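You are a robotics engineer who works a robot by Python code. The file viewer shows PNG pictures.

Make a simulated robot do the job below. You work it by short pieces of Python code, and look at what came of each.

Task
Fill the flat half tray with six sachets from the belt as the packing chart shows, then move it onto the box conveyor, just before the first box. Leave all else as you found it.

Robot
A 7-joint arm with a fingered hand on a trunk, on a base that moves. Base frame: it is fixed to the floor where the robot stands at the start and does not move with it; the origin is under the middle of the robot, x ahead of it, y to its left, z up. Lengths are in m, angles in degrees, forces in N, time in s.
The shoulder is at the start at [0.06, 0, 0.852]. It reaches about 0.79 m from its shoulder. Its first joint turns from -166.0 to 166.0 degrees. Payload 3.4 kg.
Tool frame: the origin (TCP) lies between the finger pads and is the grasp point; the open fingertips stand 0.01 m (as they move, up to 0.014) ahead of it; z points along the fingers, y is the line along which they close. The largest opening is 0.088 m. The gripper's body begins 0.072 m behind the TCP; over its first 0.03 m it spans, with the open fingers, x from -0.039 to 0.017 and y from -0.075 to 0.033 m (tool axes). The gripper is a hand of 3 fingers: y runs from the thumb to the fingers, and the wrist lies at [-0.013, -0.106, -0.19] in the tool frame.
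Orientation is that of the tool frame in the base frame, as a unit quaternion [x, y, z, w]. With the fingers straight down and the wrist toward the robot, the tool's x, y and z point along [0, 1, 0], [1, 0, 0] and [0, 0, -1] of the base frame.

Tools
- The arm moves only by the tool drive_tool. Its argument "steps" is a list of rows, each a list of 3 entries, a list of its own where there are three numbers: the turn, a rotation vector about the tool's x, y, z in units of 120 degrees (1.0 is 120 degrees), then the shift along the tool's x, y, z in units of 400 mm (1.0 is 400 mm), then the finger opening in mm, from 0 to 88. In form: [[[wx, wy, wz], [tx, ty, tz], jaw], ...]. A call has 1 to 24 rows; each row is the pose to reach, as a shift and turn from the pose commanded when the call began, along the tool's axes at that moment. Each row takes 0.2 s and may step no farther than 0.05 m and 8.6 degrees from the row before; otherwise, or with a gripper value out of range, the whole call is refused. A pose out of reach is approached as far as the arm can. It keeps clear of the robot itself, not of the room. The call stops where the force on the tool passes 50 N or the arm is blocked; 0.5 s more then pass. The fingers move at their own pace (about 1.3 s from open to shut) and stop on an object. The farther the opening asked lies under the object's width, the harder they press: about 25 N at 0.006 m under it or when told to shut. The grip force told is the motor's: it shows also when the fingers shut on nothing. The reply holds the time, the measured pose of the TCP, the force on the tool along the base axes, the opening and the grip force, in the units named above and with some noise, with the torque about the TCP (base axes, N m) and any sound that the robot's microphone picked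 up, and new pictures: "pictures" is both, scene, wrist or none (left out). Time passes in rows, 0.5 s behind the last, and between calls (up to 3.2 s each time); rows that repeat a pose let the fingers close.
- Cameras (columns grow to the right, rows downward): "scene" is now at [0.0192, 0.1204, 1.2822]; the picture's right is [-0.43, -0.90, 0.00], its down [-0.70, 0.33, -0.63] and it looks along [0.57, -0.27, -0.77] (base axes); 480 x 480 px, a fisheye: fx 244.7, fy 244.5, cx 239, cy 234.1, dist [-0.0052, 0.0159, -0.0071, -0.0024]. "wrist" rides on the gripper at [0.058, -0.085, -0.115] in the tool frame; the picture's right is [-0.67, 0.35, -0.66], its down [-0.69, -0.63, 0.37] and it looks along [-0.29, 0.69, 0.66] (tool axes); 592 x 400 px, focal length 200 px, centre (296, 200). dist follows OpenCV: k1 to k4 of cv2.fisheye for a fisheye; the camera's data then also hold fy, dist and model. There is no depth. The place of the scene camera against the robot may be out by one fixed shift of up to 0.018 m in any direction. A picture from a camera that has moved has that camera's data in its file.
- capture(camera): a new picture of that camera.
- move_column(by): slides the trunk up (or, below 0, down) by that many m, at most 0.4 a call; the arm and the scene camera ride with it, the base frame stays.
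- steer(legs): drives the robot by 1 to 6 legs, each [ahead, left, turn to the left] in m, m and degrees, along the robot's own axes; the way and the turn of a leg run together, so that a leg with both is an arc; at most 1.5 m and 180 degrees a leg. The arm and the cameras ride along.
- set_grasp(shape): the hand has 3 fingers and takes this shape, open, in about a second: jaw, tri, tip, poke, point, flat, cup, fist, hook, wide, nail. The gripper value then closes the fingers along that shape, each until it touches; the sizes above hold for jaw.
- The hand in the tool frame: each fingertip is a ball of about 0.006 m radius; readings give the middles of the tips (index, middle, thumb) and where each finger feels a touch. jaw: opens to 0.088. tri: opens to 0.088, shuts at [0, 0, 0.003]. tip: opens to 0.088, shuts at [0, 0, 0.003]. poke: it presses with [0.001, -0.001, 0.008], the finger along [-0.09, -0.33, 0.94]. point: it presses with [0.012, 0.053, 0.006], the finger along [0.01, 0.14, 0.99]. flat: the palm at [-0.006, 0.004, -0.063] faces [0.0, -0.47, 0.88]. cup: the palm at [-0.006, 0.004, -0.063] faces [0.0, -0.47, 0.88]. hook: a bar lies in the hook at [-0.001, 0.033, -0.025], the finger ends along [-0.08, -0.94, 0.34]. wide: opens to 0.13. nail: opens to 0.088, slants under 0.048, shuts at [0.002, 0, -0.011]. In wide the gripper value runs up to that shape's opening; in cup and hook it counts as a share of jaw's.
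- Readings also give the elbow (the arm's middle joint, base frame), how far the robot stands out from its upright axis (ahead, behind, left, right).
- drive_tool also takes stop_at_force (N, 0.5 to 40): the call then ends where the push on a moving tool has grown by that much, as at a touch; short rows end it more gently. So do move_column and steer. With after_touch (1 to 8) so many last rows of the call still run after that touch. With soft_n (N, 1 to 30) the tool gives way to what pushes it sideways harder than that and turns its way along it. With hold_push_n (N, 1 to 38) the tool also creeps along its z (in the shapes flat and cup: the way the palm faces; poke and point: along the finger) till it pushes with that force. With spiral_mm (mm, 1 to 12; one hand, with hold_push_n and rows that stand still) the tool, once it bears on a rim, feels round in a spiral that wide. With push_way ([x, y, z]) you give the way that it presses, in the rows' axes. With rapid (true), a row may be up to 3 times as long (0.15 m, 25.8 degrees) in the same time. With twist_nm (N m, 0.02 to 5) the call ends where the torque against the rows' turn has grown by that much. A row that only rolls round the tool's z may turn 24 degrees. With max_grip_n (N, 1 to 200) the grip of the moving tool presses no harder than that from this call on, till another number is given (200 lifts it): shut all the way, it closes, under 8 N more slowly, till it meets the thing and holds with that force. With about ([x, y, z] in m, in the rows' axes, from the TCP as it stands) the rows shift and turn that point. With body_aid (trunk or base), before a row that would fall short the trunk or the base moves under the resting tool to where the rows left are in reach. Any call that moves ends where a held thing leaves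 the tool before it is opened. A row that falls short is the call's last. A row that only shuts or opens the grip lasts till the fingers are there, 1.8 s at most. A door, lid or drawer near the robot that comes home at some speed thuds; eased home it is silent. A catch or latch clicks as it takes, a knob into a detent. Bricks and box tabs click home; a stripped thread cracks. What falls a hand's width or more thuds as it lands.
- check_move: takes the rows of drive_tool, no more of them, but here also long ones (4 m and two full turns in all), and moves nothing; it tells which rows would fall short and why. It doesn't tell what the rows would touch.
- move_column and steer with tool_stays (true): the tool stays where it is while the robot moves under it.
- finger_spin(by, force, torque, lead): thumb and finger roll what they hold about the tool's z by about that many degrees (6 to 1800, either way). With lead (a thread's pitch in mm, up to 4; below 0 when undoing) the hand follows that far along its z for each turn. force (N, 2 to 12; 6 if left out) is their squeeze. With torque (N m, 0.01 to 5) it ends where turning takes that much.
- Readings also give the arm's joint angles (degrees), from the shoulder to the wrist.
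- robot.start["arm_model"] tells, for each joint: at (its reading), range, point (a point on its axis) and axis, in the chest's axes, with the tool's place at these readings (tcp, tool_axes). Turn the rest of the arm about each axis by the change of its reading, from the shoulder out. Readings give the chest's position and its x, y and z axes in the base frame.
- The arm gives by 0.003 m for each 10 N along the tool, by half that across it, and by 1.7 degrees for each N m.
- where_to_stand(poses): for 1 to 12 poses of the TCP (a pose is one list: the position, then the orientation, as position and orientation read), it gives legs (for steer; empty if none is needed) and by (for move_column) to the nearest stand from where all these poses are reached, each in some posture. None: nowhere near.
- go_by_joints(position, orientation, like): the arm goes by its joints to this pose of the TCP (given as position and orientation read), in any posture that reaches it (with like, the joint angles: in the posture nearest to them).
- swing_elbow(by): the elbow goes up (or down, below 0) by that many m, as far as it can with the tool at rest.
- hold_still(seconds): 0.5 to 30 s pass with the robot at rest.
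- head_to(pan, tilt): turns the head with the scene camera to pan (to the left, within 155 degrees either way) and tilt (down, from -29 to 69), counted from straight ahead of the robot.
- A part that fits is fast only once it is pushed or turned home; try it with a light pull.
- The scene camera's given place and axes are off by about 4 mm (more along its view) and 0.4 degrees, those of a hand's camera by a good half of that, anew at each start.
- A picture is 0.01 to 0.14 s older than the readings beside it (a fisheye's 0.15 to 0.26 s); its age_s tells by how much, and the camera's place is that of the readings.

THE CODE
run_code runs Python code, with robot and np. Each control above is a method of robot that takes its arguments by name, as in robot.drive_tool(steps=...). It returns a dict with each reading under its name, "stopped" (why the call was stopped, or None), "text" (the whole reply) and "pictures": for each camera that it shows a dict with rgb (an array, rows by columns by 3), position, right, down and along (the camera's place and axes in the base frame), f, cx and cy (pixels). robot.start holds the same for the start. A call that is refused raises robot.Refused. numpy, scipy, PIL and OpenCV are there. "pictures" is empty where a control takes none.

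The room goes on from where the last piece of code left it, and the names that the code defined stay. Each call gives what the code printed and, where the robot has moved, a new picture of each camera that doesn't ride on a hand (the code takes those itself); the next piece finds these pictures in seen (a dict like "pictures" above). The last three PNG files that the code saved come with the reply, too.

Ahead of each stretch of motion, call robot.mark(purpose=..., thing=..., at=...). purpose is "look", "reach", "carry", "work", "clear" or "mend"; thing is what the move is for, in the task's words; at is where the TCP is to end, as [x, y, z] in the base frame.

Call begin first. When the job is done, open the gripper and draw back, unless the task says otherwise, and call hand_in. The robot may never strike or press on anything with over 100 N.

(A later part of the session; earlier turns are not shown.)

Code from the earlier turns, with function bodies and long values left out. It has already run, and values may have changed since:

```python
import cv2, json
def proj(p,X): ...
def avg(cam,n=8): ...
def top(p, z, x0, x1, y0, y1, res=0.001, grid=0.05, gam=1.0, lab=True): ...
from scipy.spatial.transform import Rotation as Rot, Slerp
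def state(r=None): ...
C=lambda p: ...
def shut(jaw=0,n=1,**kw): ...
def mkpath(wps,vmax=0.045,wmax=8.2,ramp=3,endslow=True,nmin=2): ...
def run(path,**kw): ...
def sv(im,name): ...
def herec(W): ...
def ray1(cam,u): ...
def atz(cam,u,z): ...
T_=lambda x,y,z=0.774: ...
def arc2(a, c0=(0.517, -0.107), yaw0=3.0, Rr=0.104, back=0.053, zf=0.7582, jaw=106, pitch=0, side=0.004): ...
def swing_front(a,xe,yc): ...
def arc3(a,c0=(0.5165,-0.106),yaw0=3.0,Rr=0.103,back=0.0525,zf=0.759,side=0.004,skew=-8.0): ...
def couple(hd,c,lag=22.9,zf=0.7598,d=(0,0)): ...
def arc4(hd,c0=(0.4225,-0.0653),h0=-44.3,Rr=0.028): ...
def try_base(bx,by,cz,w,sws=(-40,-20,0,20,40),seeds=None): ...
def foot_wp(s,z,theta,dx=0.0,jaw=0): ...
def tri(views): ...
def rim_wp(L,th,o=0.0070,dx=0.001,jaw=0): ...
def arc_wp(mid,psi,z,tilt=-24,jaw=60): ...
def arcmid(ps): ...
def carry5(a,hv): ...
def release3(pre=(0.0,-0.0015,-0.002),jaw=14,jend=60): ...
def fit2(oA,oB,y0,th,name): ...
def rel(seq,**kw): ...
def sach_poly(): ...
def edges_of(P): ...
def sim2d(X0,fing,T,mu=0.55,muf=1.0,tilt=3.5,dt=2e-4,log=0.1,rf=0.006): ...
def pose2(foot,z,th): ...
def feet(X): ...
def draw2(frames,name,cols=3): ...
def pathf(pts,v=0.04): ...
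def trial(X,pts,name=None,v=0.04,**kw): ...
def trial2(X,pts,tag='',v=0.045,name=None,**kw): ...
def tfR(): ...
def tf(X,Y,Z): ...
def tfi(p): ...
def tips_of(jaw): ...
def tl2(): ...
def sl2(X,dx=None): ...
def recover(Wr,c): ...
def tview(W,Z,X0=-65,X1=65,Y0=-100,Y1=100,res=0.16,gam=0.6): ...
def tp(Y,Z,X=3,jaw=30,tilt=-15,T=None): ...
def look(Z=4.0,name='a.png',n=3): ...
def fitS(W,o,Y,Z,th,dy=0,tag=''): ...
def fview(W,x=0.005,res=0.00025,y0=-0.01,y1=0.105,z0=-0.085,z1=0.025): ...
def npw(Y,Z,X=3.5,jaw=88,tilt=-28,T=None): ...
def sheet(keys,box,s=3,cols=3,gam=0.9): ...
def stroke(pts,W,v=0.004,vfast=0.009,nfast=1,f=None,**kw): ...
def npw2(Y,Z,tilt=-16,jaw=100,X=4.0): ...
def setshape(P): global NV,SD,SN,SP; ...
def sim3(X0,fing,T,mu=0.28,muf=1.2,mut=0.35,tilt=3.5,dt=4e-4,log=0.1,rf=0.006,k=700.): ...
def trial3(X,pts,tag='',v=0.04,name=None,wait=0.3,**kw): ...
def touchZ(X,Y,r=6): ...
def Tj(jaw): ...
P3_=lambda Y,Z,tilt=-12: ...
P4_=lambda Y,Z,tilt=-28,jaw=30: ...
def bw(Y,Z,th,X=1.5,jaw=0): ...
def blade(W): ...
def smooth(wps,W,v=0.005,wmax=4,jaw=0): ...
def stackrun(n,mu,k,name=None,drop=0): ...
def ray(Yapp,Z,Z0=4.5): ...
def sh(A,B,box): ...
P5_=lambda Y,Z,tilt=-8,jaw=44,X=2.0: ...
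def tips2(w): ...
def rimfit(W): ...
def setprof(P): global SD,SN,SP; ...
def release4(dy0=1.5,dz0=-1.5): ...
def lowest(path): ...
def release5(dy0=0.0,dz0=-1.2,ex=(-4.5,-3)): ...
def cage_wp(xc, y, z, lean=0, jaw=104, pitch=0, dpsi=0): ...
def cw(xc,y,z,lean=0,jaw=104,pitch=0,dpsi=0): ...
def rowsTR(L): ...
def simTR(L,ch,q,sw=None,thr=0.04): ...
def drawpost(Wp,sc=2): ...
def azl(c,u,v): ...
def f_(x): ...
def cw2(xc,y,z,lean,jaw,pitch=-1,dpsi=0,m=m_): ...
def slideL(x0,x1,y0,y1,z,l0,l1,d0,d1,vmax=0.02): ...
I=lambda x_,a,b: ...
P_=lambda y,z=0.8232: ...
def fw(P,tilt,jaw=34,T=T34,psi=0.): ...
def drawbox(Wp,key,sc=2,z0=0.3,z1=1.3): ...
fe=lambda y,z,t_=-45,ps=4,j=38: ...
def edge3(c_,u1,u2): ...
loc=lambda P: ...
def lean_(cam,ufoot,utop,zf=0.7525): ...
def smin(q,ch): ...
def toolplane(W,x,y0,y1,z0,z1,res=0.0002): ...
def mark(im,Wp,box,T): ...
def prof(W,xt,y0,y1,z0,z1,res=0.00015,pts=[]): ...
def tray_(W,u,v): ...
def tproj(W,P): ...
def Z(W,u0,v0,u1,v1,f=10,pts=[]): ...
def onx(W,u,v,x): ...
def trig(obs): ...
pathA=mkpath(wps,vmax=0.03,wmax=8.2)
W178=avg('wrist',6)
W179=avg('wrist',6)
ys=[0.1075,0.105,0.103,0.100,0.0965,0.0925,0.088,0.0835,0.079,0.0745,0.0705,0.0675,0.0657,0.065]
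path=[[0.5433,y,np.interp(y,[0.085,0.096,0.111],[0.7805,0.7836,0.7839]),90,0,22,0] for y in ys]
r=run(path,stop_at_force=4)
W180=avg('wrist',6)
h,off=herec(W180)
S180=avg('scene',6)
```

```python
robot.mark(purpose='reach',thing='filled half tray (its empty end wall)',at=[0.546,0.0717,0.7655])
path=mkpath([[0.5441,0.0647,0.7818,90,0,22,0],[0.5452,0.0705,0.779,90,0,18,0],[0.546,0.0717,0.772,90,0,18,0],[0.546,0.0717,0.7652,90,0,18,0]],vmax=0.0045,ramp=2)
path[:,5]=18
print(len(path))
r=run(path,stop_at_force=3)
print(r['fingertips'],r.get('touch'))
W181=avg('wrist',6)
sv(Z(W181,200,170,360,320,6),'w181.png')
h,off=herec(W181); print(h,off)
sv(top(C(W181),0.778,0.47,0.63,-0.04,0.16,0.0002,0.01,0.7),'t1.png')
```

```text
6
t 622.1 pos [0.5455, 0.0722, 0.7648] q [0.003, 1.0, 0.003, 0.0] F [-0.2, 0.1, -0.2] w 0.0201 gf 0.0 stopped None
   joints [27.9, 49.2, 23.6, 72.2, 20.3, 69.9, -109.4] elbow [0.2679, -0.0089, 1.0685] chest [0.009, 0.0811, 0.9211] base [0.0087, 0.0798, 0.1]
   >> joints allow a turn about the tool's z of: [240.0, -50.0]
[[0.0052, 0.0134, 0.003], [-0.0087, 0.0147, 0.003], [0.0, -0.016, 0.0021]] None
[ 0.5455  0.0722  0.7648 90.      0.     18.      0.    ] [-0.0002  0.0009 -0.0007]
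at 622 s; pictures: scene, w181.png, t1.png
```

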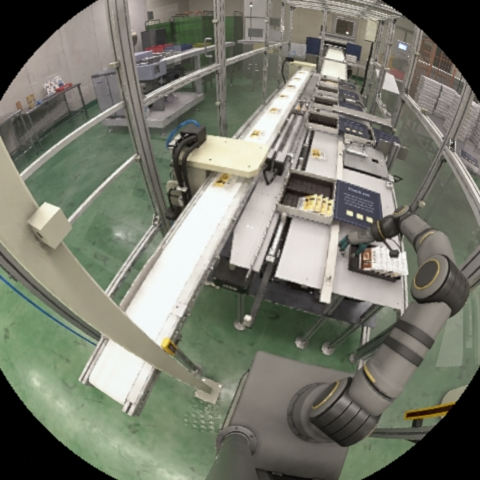

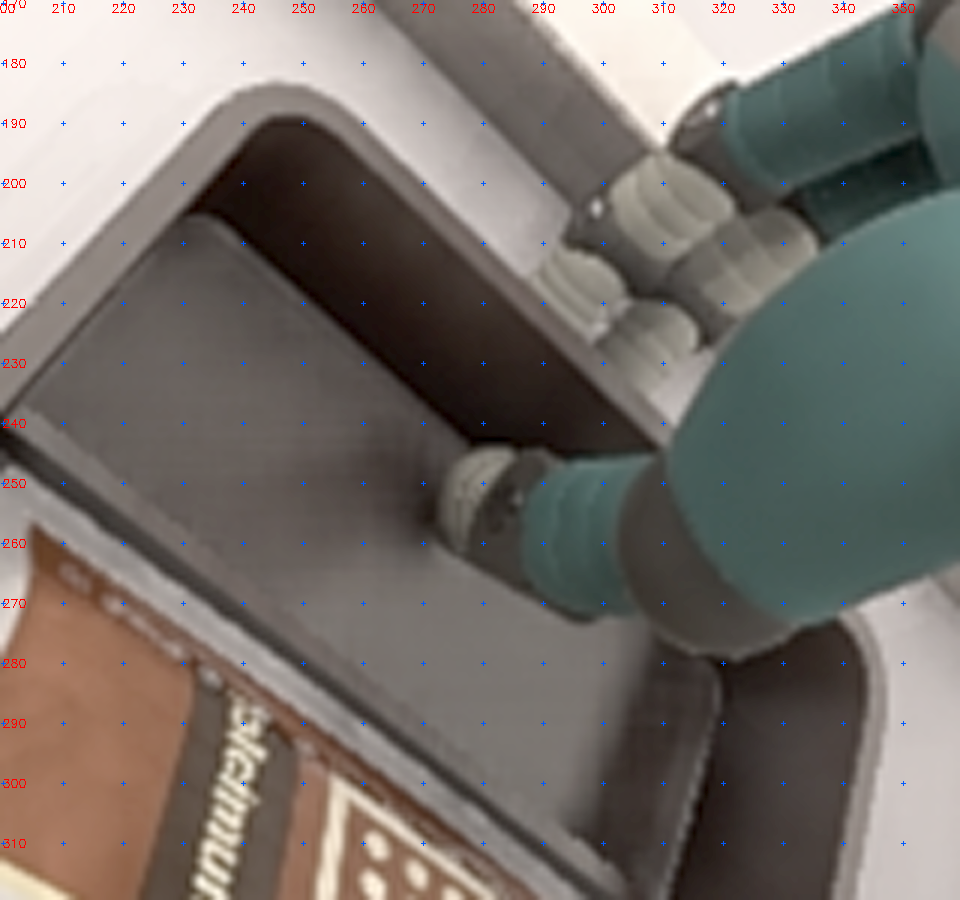

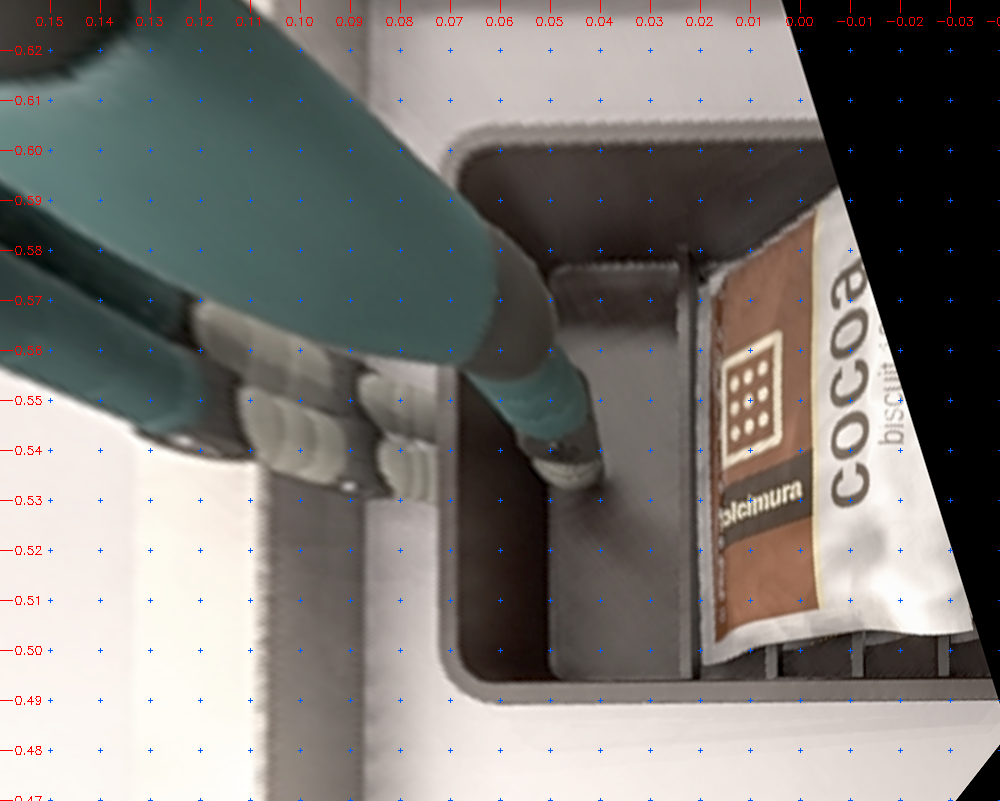

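```python
r=shut(0,1,max_grip_n=4)
print(r.get('touch'))
W182=avg('wrist',6)
sv(np.hstack([Z(W181,200,170,360,320,5),Z(W182,200,170,360,320,5)]),'w182.png')
S182=avg('scene',6)
sv(cv2.resize(S182['rgb'][215:295,320:420],None,fx=8,fy=8,interpolation=cv2.INTER_CUBIC),'s182.png')
```

```text
t 623.8 pos [0.5454, 0.0723, 0.7648] q [0.001, 1.0, 0.003, 0.001] F [0.3, 0.7, 0.7] w 0.0 gf 3.6 stopped None
   joints [27.9, 49.2, 23.6, 72.2, 20.3, 69.9, -109.4] elbow [0.2679, -0.0089, 1.0685] chest [0.009, 0.0811, 0.9211] base [0.0087, 0.0798, 0.1]
   >> mean force: [-0.03, 0.03, 0.27]
   >> touch: [[0.0042, 0.0003, 0.0027], [-0.0093, 0.0, 0.003], [0.0006, -0.0017, 0.0027]]
   >> joints allow a turn about the tool's z of: [240.0, -50.0]
   tips [[0.0049, 0.0043, 0.0033], [-0.0099, 0.0034, 0.003], [-0.0004, -0.0075, 0.0022]]
[[0.0042, 0.0003, 0.0027], [-0.0093, 0.0, 0.003], [0.0006, -0.0017, 0.0027]]
at 624 s; pictures: scene, w182.png, s182.png
```

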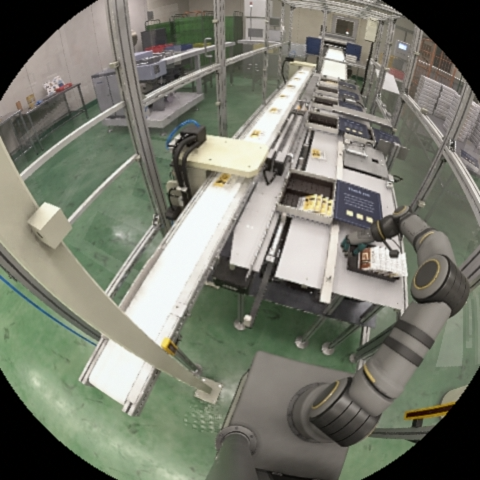

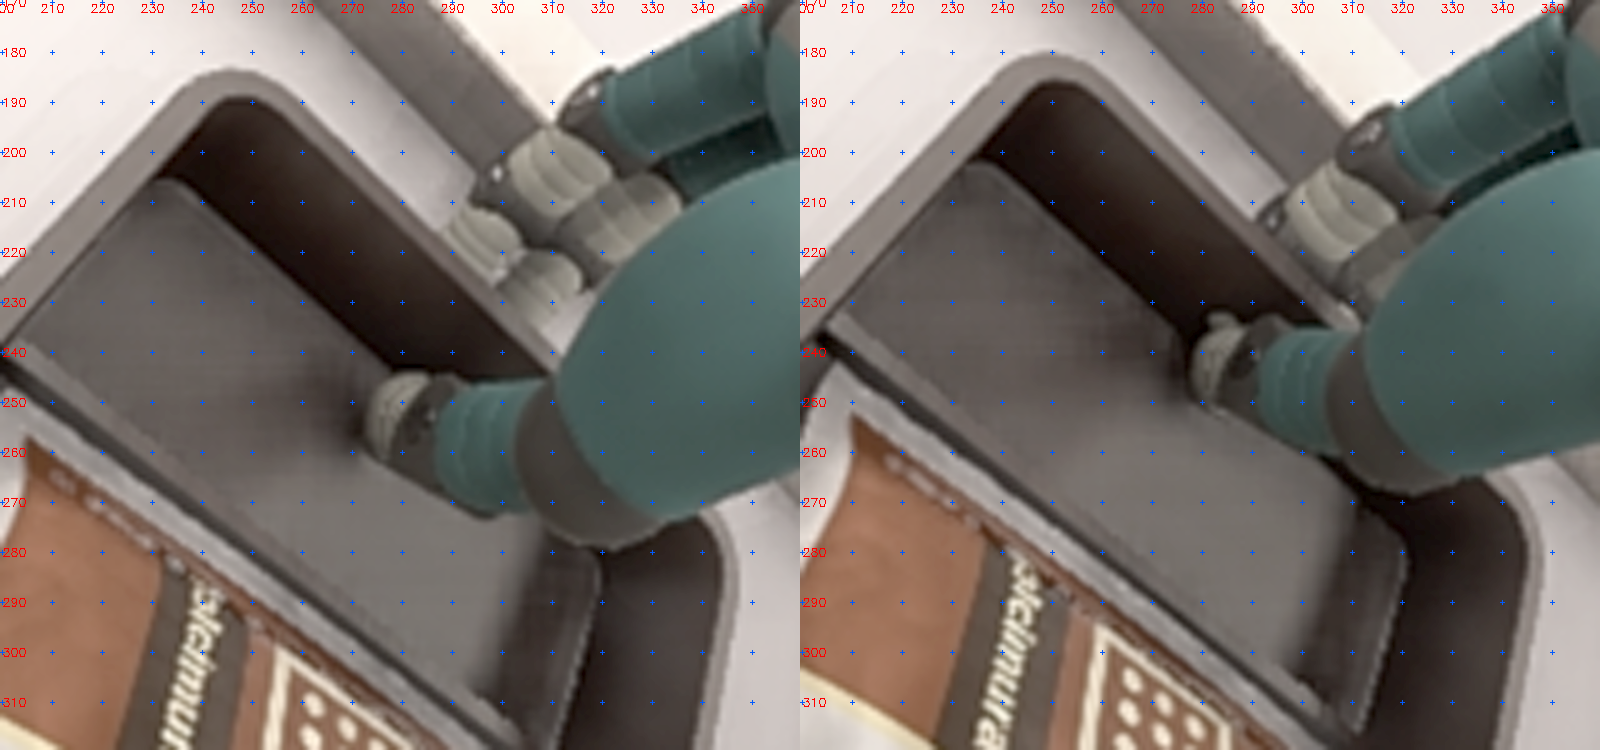

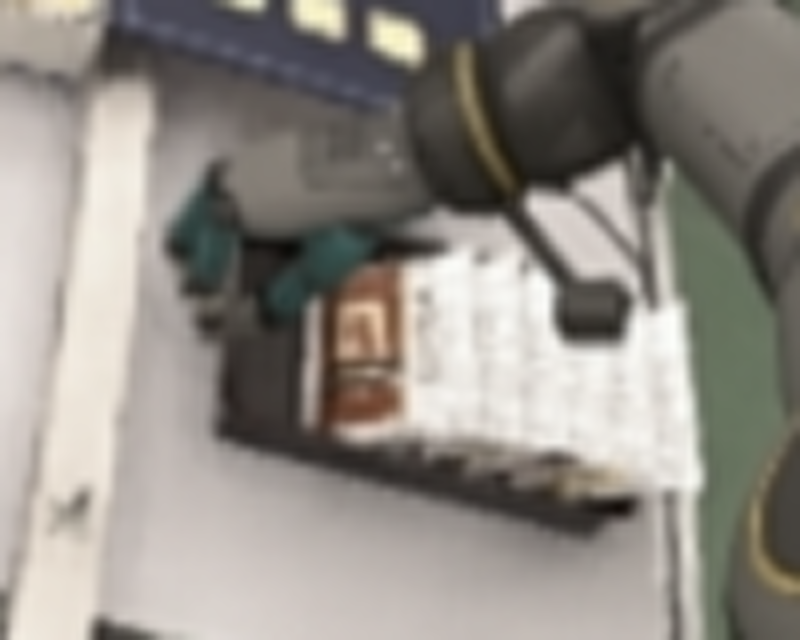

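```python
r=shut(0,1,max_grip_n=14)
print(r.get('touch'))
W183=avg('wrist',6)
sv(np.hstack([Z(W182,200,170,360,320,5),Z(W183,200,170,360,320,5)]),'w183.png')
```

```text
t 624.6 pos [0.5454, 0.0722, 0.7647] q [0.001, 1.0, 0.004, 0.001] F [-0.4, 0.6, -0.3] w 0.0 gf 13.4 stopped None
   joints [27.9, 49.2, 23.6, 72.2, 20.3, 69.9, -109.4] elbow [0.2679, -0.0089, 1.0685] chest [0.0093, 0.0801, 0.9218] base [0.0087, 0.0798, 0.1]
   >> mean force: [0.17, -0.24, -0.21]
   >> touch: [[0.0069, -0.0006, 0.0019], [-0.0099, -0.0008, 0.0031], [0.0022, -0.0023, 0.0026]]
   >> joints allow a turn about the tool's z of: [240.0, -50.0]
   tips [[0.0077, 0.0022, 0.0031], [-0.0097, 0.0028, 0.0027], [0.0003, -0.0065, 0.0014]]
[[0.0069, -0.0006, 0.0019], [-0.0099, -0.0008, 0.0031], [0.0022, -0.0023, 0.0026]]
at 625 s; pictures: scene, w183.png
```

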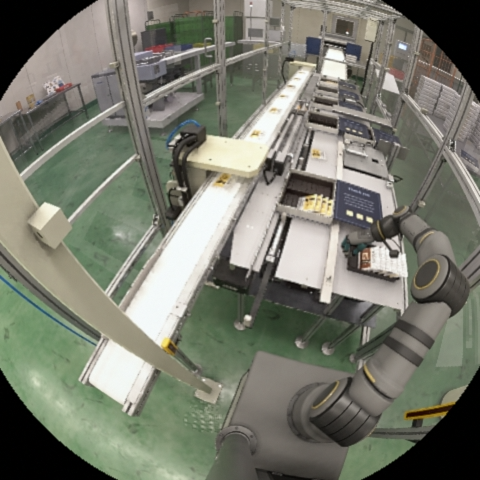

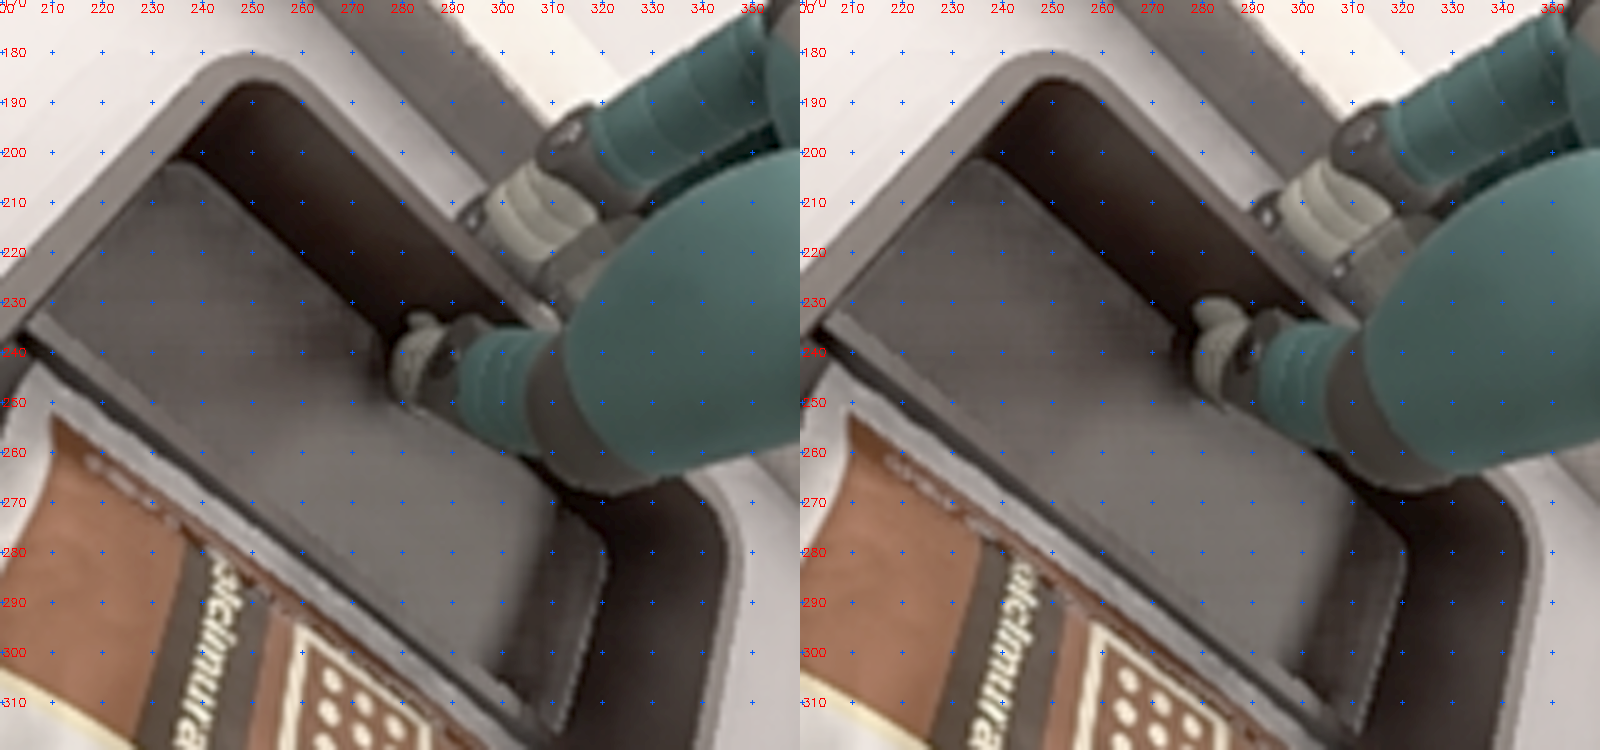

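```python
robot.mark(purpose='carry',thing='filled half tray',at=[0.559,0.327,0.765])
p,R,ch,q=state()
path=mkpath([[p[0],p[1],p[2],90,0,0,0],[p[0],p[1],p[2]+0.004,90,12,0,0]],vmax=0.004,wmax=2.4,ramp=2)
print(len(path))
r=run(path)
print(r['fingertips'],r.get('touch'))
W184=avg('wrist',6)
sv(np.vstack([cv2.resize(W183['rgb'][120:400,40:440],None,fx=2.5,fy=2.5,interpolation=cv2.INTER_CUBIC),cv2.resize(W184['rgb'][120:400,40:440],None,fx=2.5,fy=2.5,interpolation=cv2.INTER_CUBIC)]),'w184.png')
S184=avg('scene',6)
sv(np.hstack([cv2.resize(S['rgb'][215:295,320:420],None,fx=8,fy=8,interpolation=cv2.INTER_CUBIC) for S in (S182,S184)]),'s184.png')
h,off=herec(W184); print(h,off)
sv(top(C(W184),0.780,0.47,0.63,-0.04,0.16,0.0002,0.01,0.7),'t1.png')
```

```text
6
t 626.2 pos [0.5448, 0.0711, 0.7676] q [0.001, 0.995, -0.104, 0.0] F [-0.2, 0.4, -0.6] w 0.0 gf 14.0 stopped None
   joints [20.8, 44.7, 19.3, 74.3, 12.6, 66.3, -102.0] elbow [0.2672, 0.0167, 1.0844] chest [0.0093, 0.0802, 0.9218] base [0.0087, 0.0798, 0.1]
   >> touch: [[0.0068, -0.0005, 0.0031], [-0.0097, -0.0013, 0.0032], [0.0002, -0.0026, 0.0012]]
   >> joints allow a turn about the tool's z of: [230.0, -50.0]
[[0.0077, 0.0022, 0.0031], [-0.0097, 0.0028, 0.0027], [0.0003, -0.0065, 0.0014]] [[0.0068, -0.0005, 0.0031], [-0.0097, -0.0013, 0.0032], [0.0002, -0.0026, 0.0012]]
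[ 0.5448  0.0711  0.7676 90.     12.      0.      0.    ] [-0.0021  0.0008 -0.0002]
at 626 s; pictures: scene, w184.png, s184.png, t1.png
```

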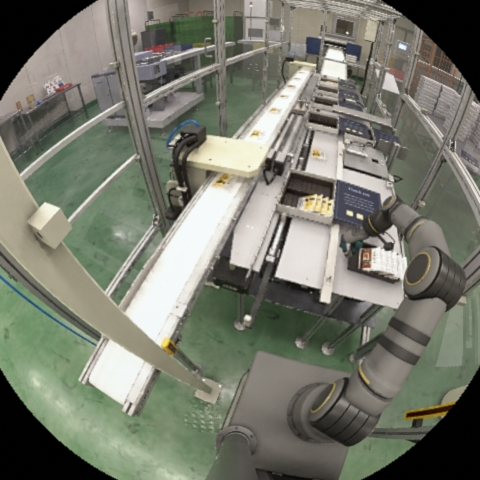

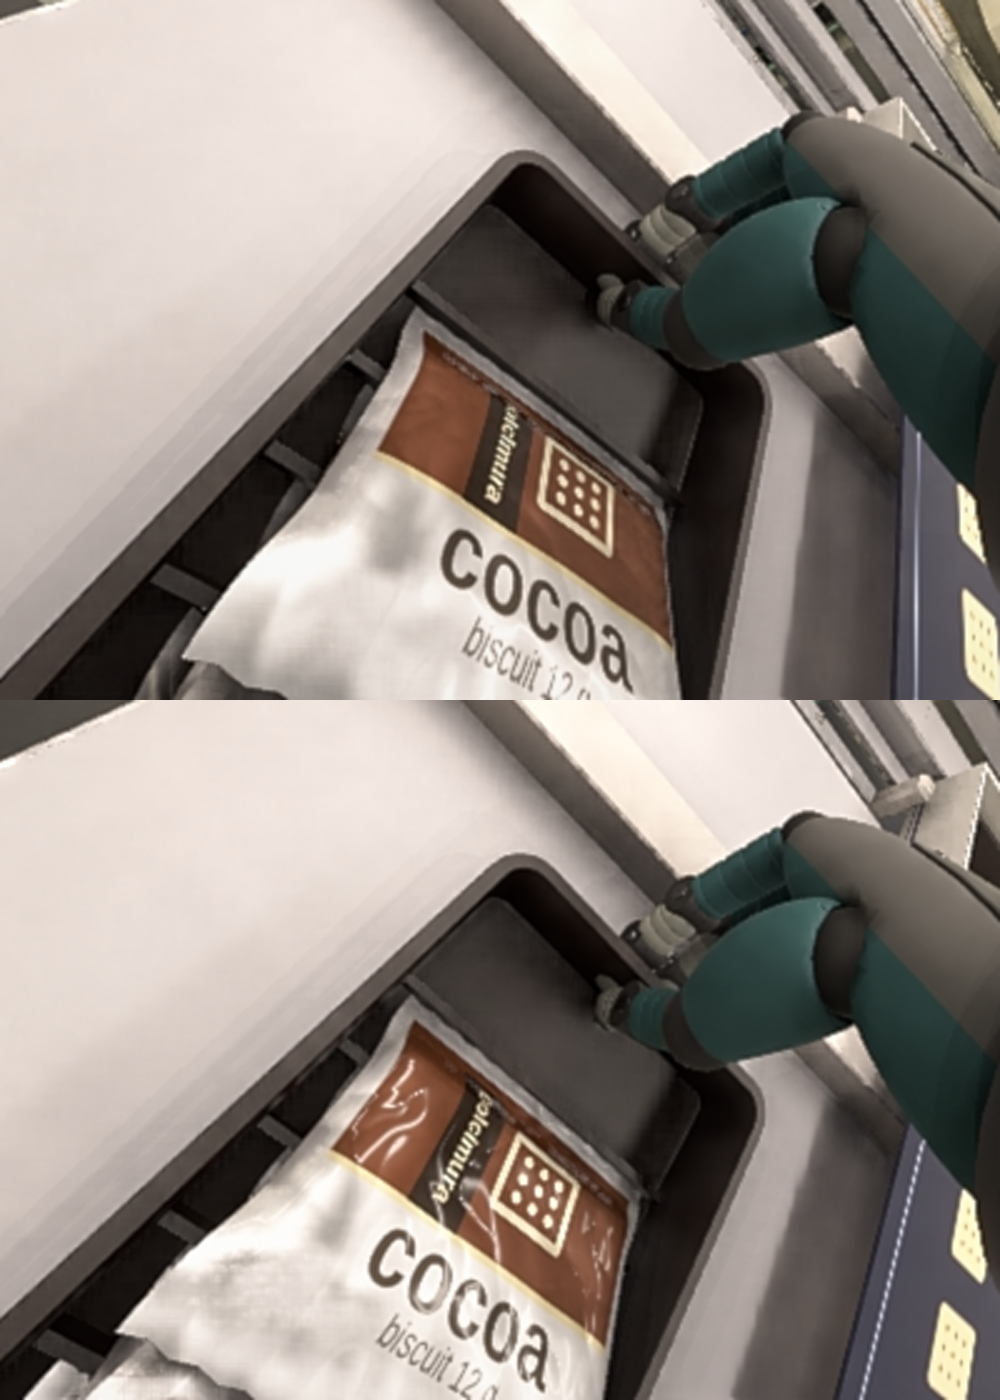

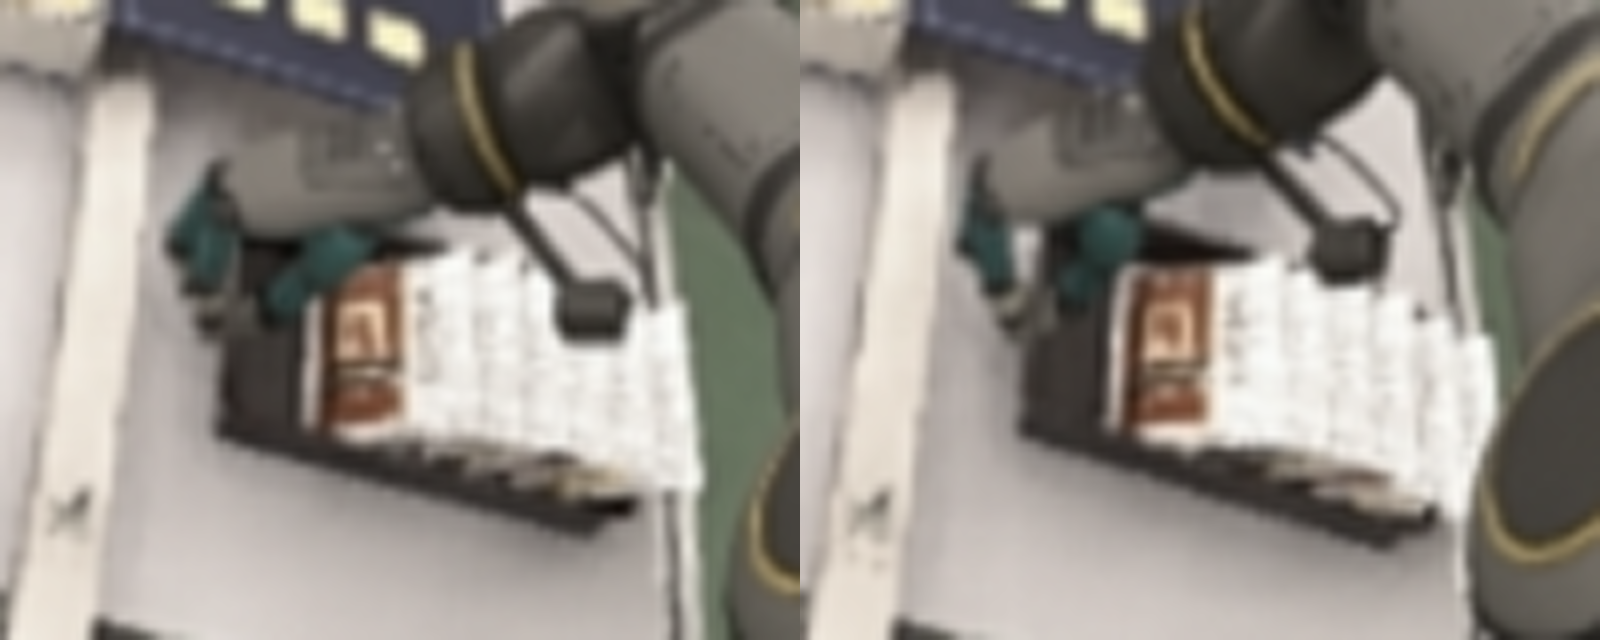

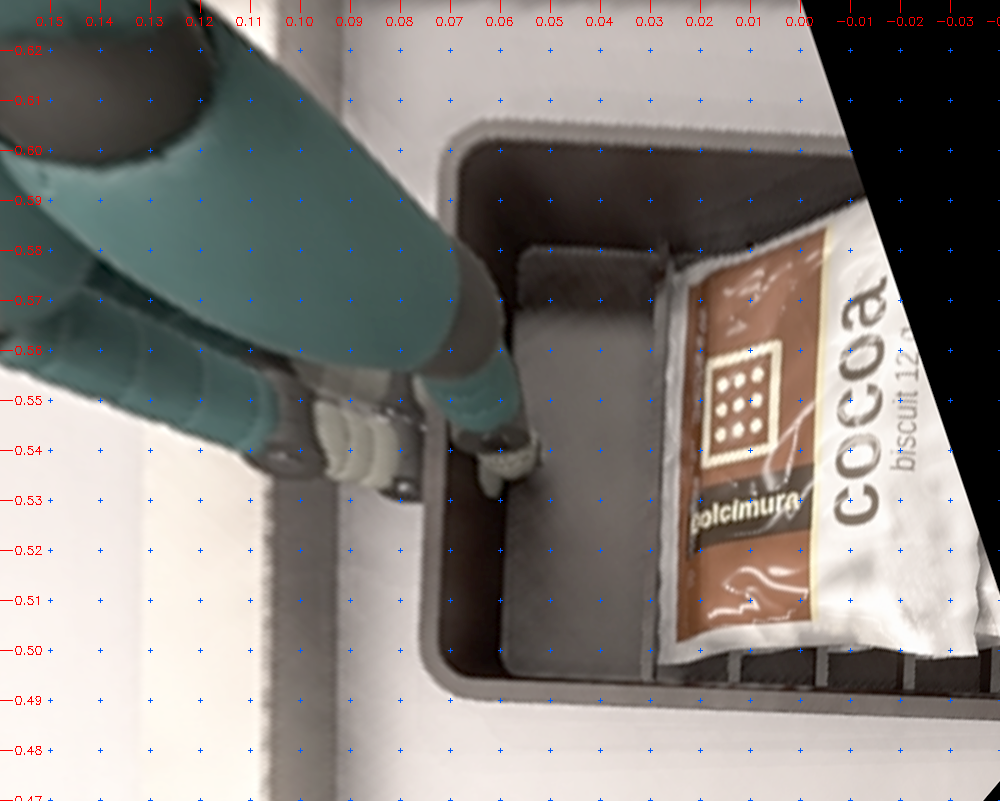

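```python
p,R,ch,q=state()
path=mkpath([[p[0],p[1],p[2],90,12,0,0],[p[0],p[1],0.773,90,24,0,0]],vmax=0.004,wmax=2.4,ramp=2)
print(len(path))
r=run(path)
print(r['fingertips'],r.get('touch'))
W185=avg('wrist',6)
sv(np.vstack([cv2.resize(W['rgb'][120:400,40:440],None,fx=2.5,fy=2.5,interpolation=cv2.INTER_CUBIC) for W in (W184,W185)]),'w185.png')
S185=avg('scene',6)
sv(np.hstack([cv2.resize(S['rgb'][215:295,320:420],None,fx=8,fy=8,interpolation=cv2.INTER_CUBIC) for S in (S184,S185)]),'s185.png')
h,off=herec(W185); print(h,off)
sv(top(C(W185),0.785,0.47,0.63,-0.08,0.16,0.0002,0.01,0.7),'t1.png')
```

```text
7
t 628.7 pos [0.5448, 0.0739, 0.7754] q [-0.003, 0.978, -0.21, 0.001] F [-0.2, -0.8, -1.7] w 0.0 gf 14.2 stopped None
   joints [12.6, 41.5, 14.6, 75.4, 3.5, 64.5, -93.4] elbow [0.2647, 0.0447, 1.0931] chest [0.0093, 0.0802, 0.9218] base [0.0087, 0.0798, 0.1]
   >> touch: [[0.0031, 0.0004, 0.0036], [-0.0076, -0.0006, 0.0054], [0.0001, -0.0034, -0.0018]]
   >> joints allow a turn about the tool's z of: [230.0, -50.0]
[[0.003, 0.0032, 0.0028], [-0.009, 0.0023, 0.0018], [0.0014, -0.0071, 0.0025]] [[0.0031, 0.0004, 0.0036], [-0.0076, -0.0006, 0.0054], [0.0001, -0.0034, -0.0018]]
[ 0.5448  0.0739  0.7754 90.     24.      0.      0.    ] [-0.0007  0.002   0.0013]
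at 629 s; pictures: scene, w185.png, s185.png, t1.png
```

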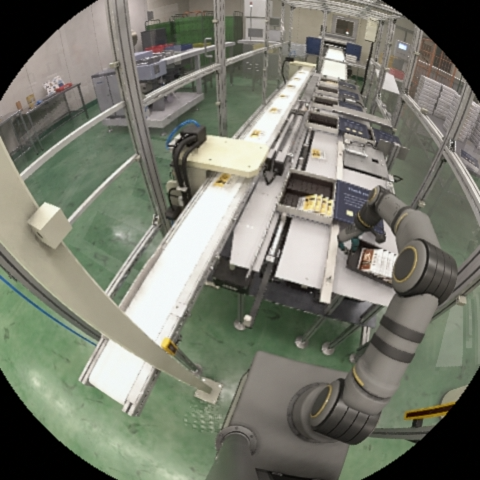

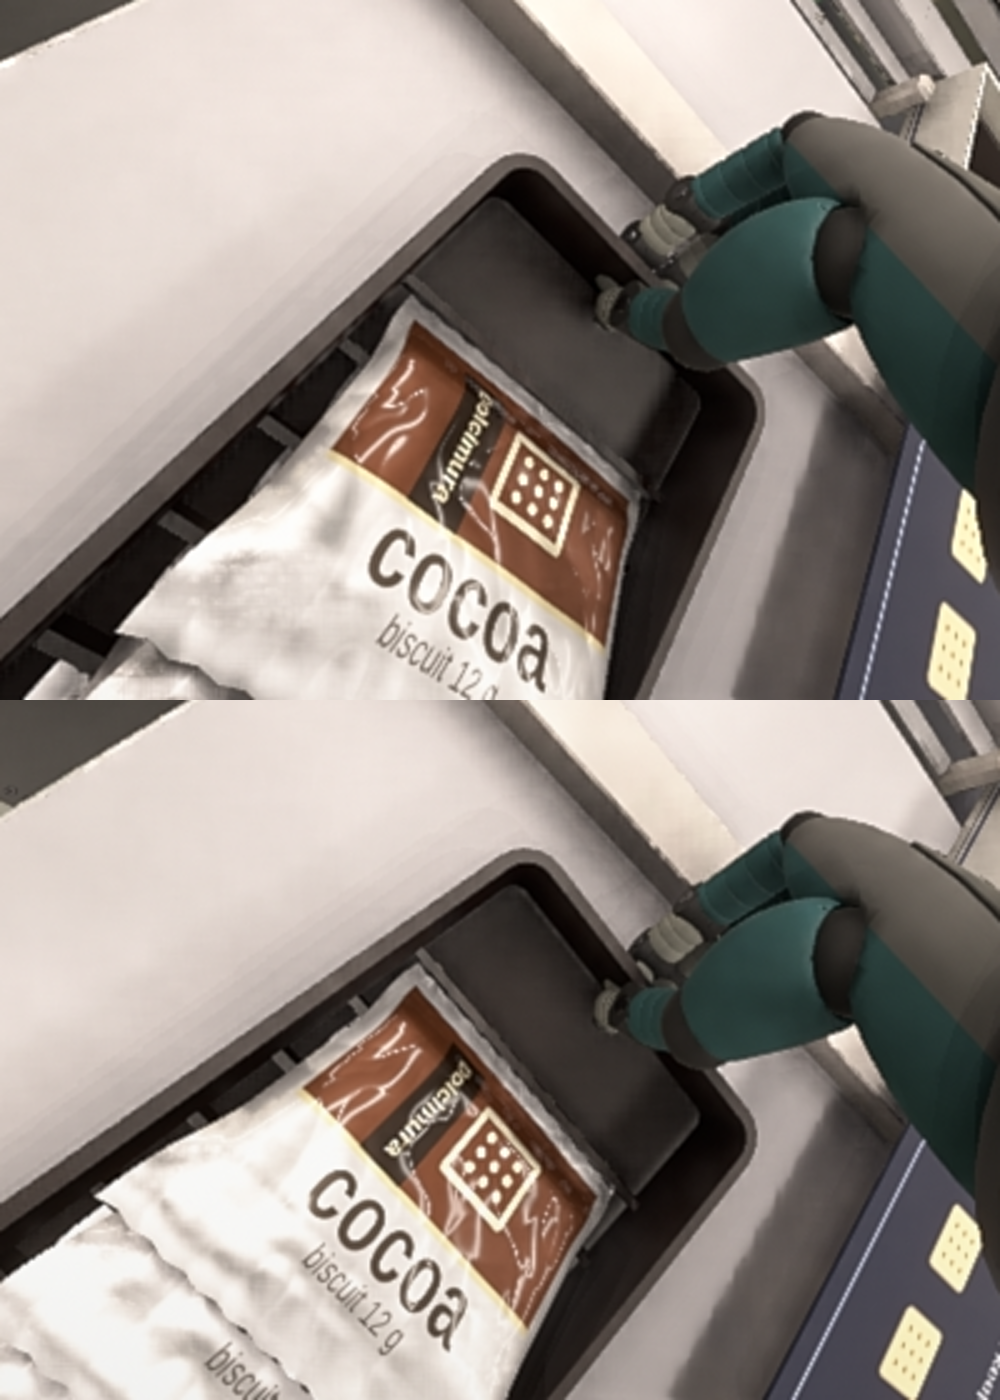

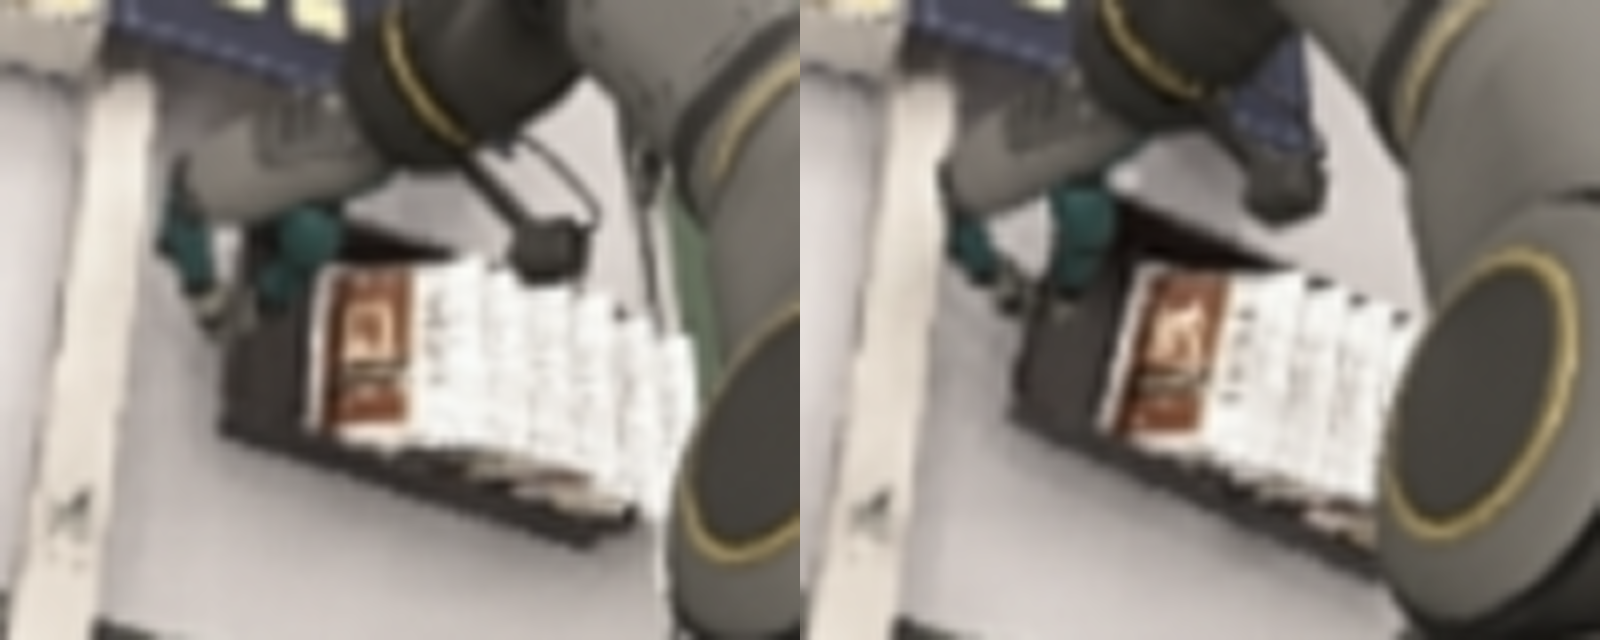

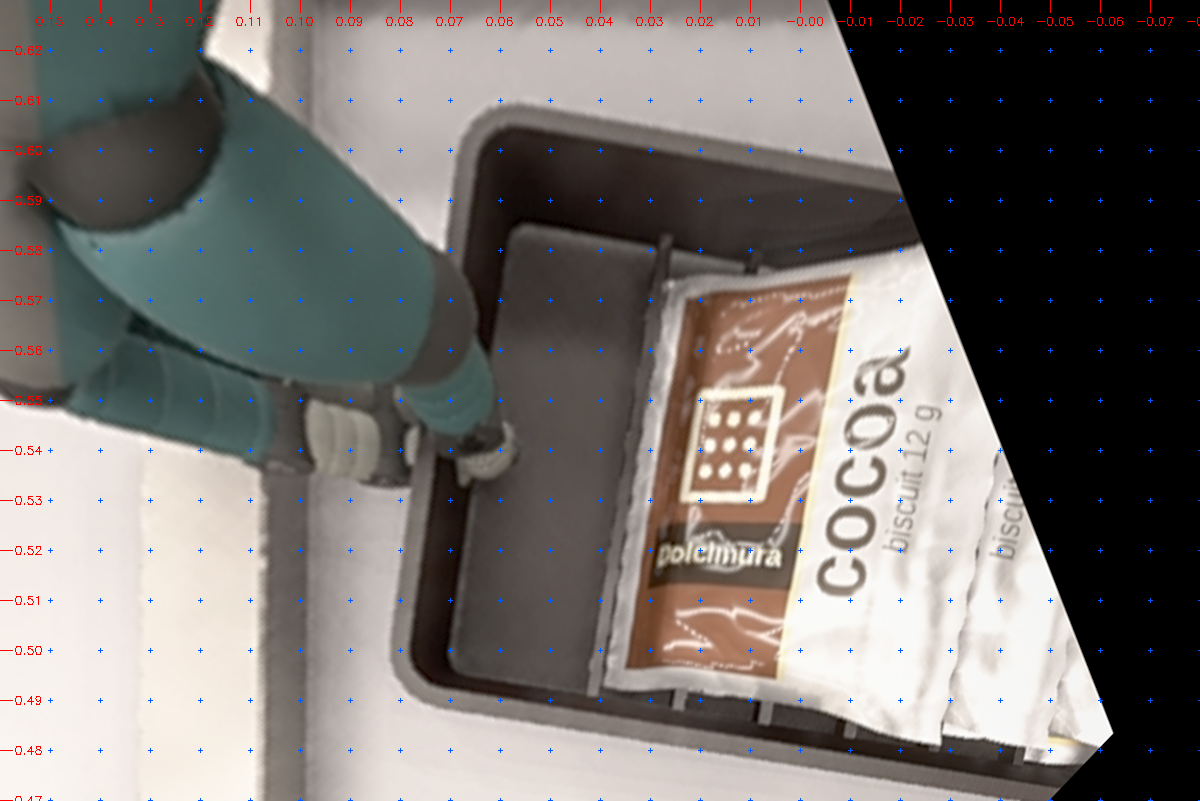

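```python
from scipy.optimize import least_squares
from scipy.ndimage import map_coordinates, gaussian_filter
TL=[ # a, b, direction toward the brighter side
 ((-0.0577,-0.17,0),(-0.0577,-0.010,0),(-1,0,0)),
 ((0.0577,-0.12,0),(0.0577,-0.010,0),(1,0,0)),
 ((0.054,-0.12,0),(0.054,-0.010,0),(1,0,0)),
 ((-0.045,0,0),(0.045,0,0),(0,1,0)),
 ((-0.045,0.004,0),(0.045,0.004,0),(0,1,0)),
 ((0.0525,-0.034,-0.026),(0.0525,-0.008,-0.026),(-1,0,0)),
 ((-0.046,-0.0018,-0.026),(0.046,-0.0018,-0.026),(0,-1,0))]
def handmask(W):
    im=W['rgb'].astype(int); m=((im[...,1]-im[...,0])>12).astype(np.uint8)
    m[:, :255]=0
    m=cv2.dilate(m,np.ones((7,7),np.uint8)); cv2.circle(m,(288,240),15,1,-1); cv2.circle(m,(305,215),17,1,-1); cv2.circle(m,(315,250),20,1,-1)
    return m
def trayfit(W,x0,rad=(7,4,2.5,2),draw=None):
    c=C(W); g=gaussian_filter(np.log(W['rgb'].astype(float).mean(2)+12),0.7); hm=handmask(W)
    P=[];N=[]
    for a,b,n in TL:
        a=np.array(a);b=np.array(b); k=int(np.linalg.norm(b-a)/0.0025)
        for t in np.linspace(0,1,k): P.append(a+t*(b-a)); N.append((n,(b-a)/np.linalg.norm(b-a)))
    P=np.array(P); Nn=np.array([n[0] for n in N],float); T=np.array([n[1] for n in N])
    def Xf(x,Q): return Q@Rot.from_euler('ZXY',x[3:],degrees=True).as_matrix().T+x[:3]
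    x=np.array(x0,float)
    for R_ in rad:
        uv=proj(c,Xf(x,P)); t=proj(c,Xf(x,P+1e-3*T))-uv; t/=np.linalg.norm(t,axis=1)[:,None]
        n=np.c_[-t[:,1],t[:,0]]; s=np.sign(((proj(c,Xf(x,P+1e-3*Nn))-uv)*n).sum(1)); n*=s[:,None]
        ok=(uv[:,0]>8)&(uv[:,0]<584)&(uv[:,1]>8)&(uv[:,1]<392)
        ok[ok]&=hm[uv[ok,1].astype(int),uv[ok,0].astype(int)]==0
        ss=np.arange(-R_,R_+0.01,0.1); Q=uv[:,None,:]+ss[None,:,None]*n[:,None,:]
        f=lambda Q: map_coordinates(g,[Q[...,1],Q[...,0]],order=3,mode='nearest')
        d=f(Q+0.5*n[:,None,:])-f(Q-0.5*n[:,None,:]); dw=d*np.exp(-(ss/R_)**2*0.8)[None]; j=dw.argmax(1)
        ok&=(d[np.arange(len(j)),j]>0.04)&(j>0)&(j<len(ss)-1)
        tg=uv+ss[j][:,None]*n
        res=lambda x: ((proj(c,Xf(x,P[ok]))-tg[ok])*n[ok]).sum(1)
        x=least_squares(res,x,loss='cauchy',f_scale=0.5,x_scale=[1e-3]*3+[1]*3).x
    e=res(x)
    far=Xf(x,np.array([[0,-0.176,-0.028]]))[0]; near=Xf(x,np.array([[0,0,-0.028]]))[0]
    print('rim pt',x[:3].round(4),'yaw,pitch,roll',x[3:].round(1),'n',ok.sum(),'med',np.median(np.abs(e)).round(2),'| bottom +y end',near.round(4),'-y end',far.round(4))
    if draw:
        im=cv2.resize(W['rgb'][120:400,0:440],None,fx=3,fy=3,interpolation=cv2.INTER_CUBIC); im=(255*(im/255.)**0.7).astype(np.uint8)
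        for u,o in zip(proj(c,Xf(x,P)),ok): cv2.circle(im,(int((u[0]+.5)*3),int((u[1]-120+.5)*3)),1,(255,0,0) if o else (0,0,255),-1)
        sv(im,draw)
    return x
x181=trayfit(W181,[0.5478,0.0682,0.778,0,0,0])
x183=trayfit(W183,[0.5478,0.070,0.778,0,0,0])
x184=trayfit(W184,[0.5478,0.0705,0.780,-2.5,1,0],draw='f1.png')
x185=trayfit(W185,[0.547,0.071,0.787,-8.5,3,0],draw='f2.png')
```

```text
rim pt [0.5468 0.0702 0.7771] yaw,pitch,roll [ 0.5 -0.4 -1.2] n 145 med 0.1 | bottom +y end [0.5474 0.07   0.7492] -y end [ 0.5489 -0.106   0.7503]
rim pt [0.5465 0.0739 0.7773] yaw,pitch,roll [ 0.3 -0.3 -1.2] n 144 med 0.1 | bottom +y end [0.5471 0.0738 0.7493] -y end [ 0.5479 -0.1022  0.7503]
rim pt [0.5479 0.0698 0.7815] yaw,pitch,roll [-2.2  1.   0.1] n 154 med 0.11 | bottom +y end [0.5478 0.0703 0.7535] -y end [ 0.541  -0.1056  0.7504]
rim pt [0.5513 0.0731 0.7784] yaw,pitch,roll [-9.2  0.2 -3.9] n 141 med 0.11 | bottom +y end [0.5532 0.0729 0.7505] -y end [ 0.5249 -0.1008  0.7498]
at 629 s; pictures: f1.png, f2.png
```

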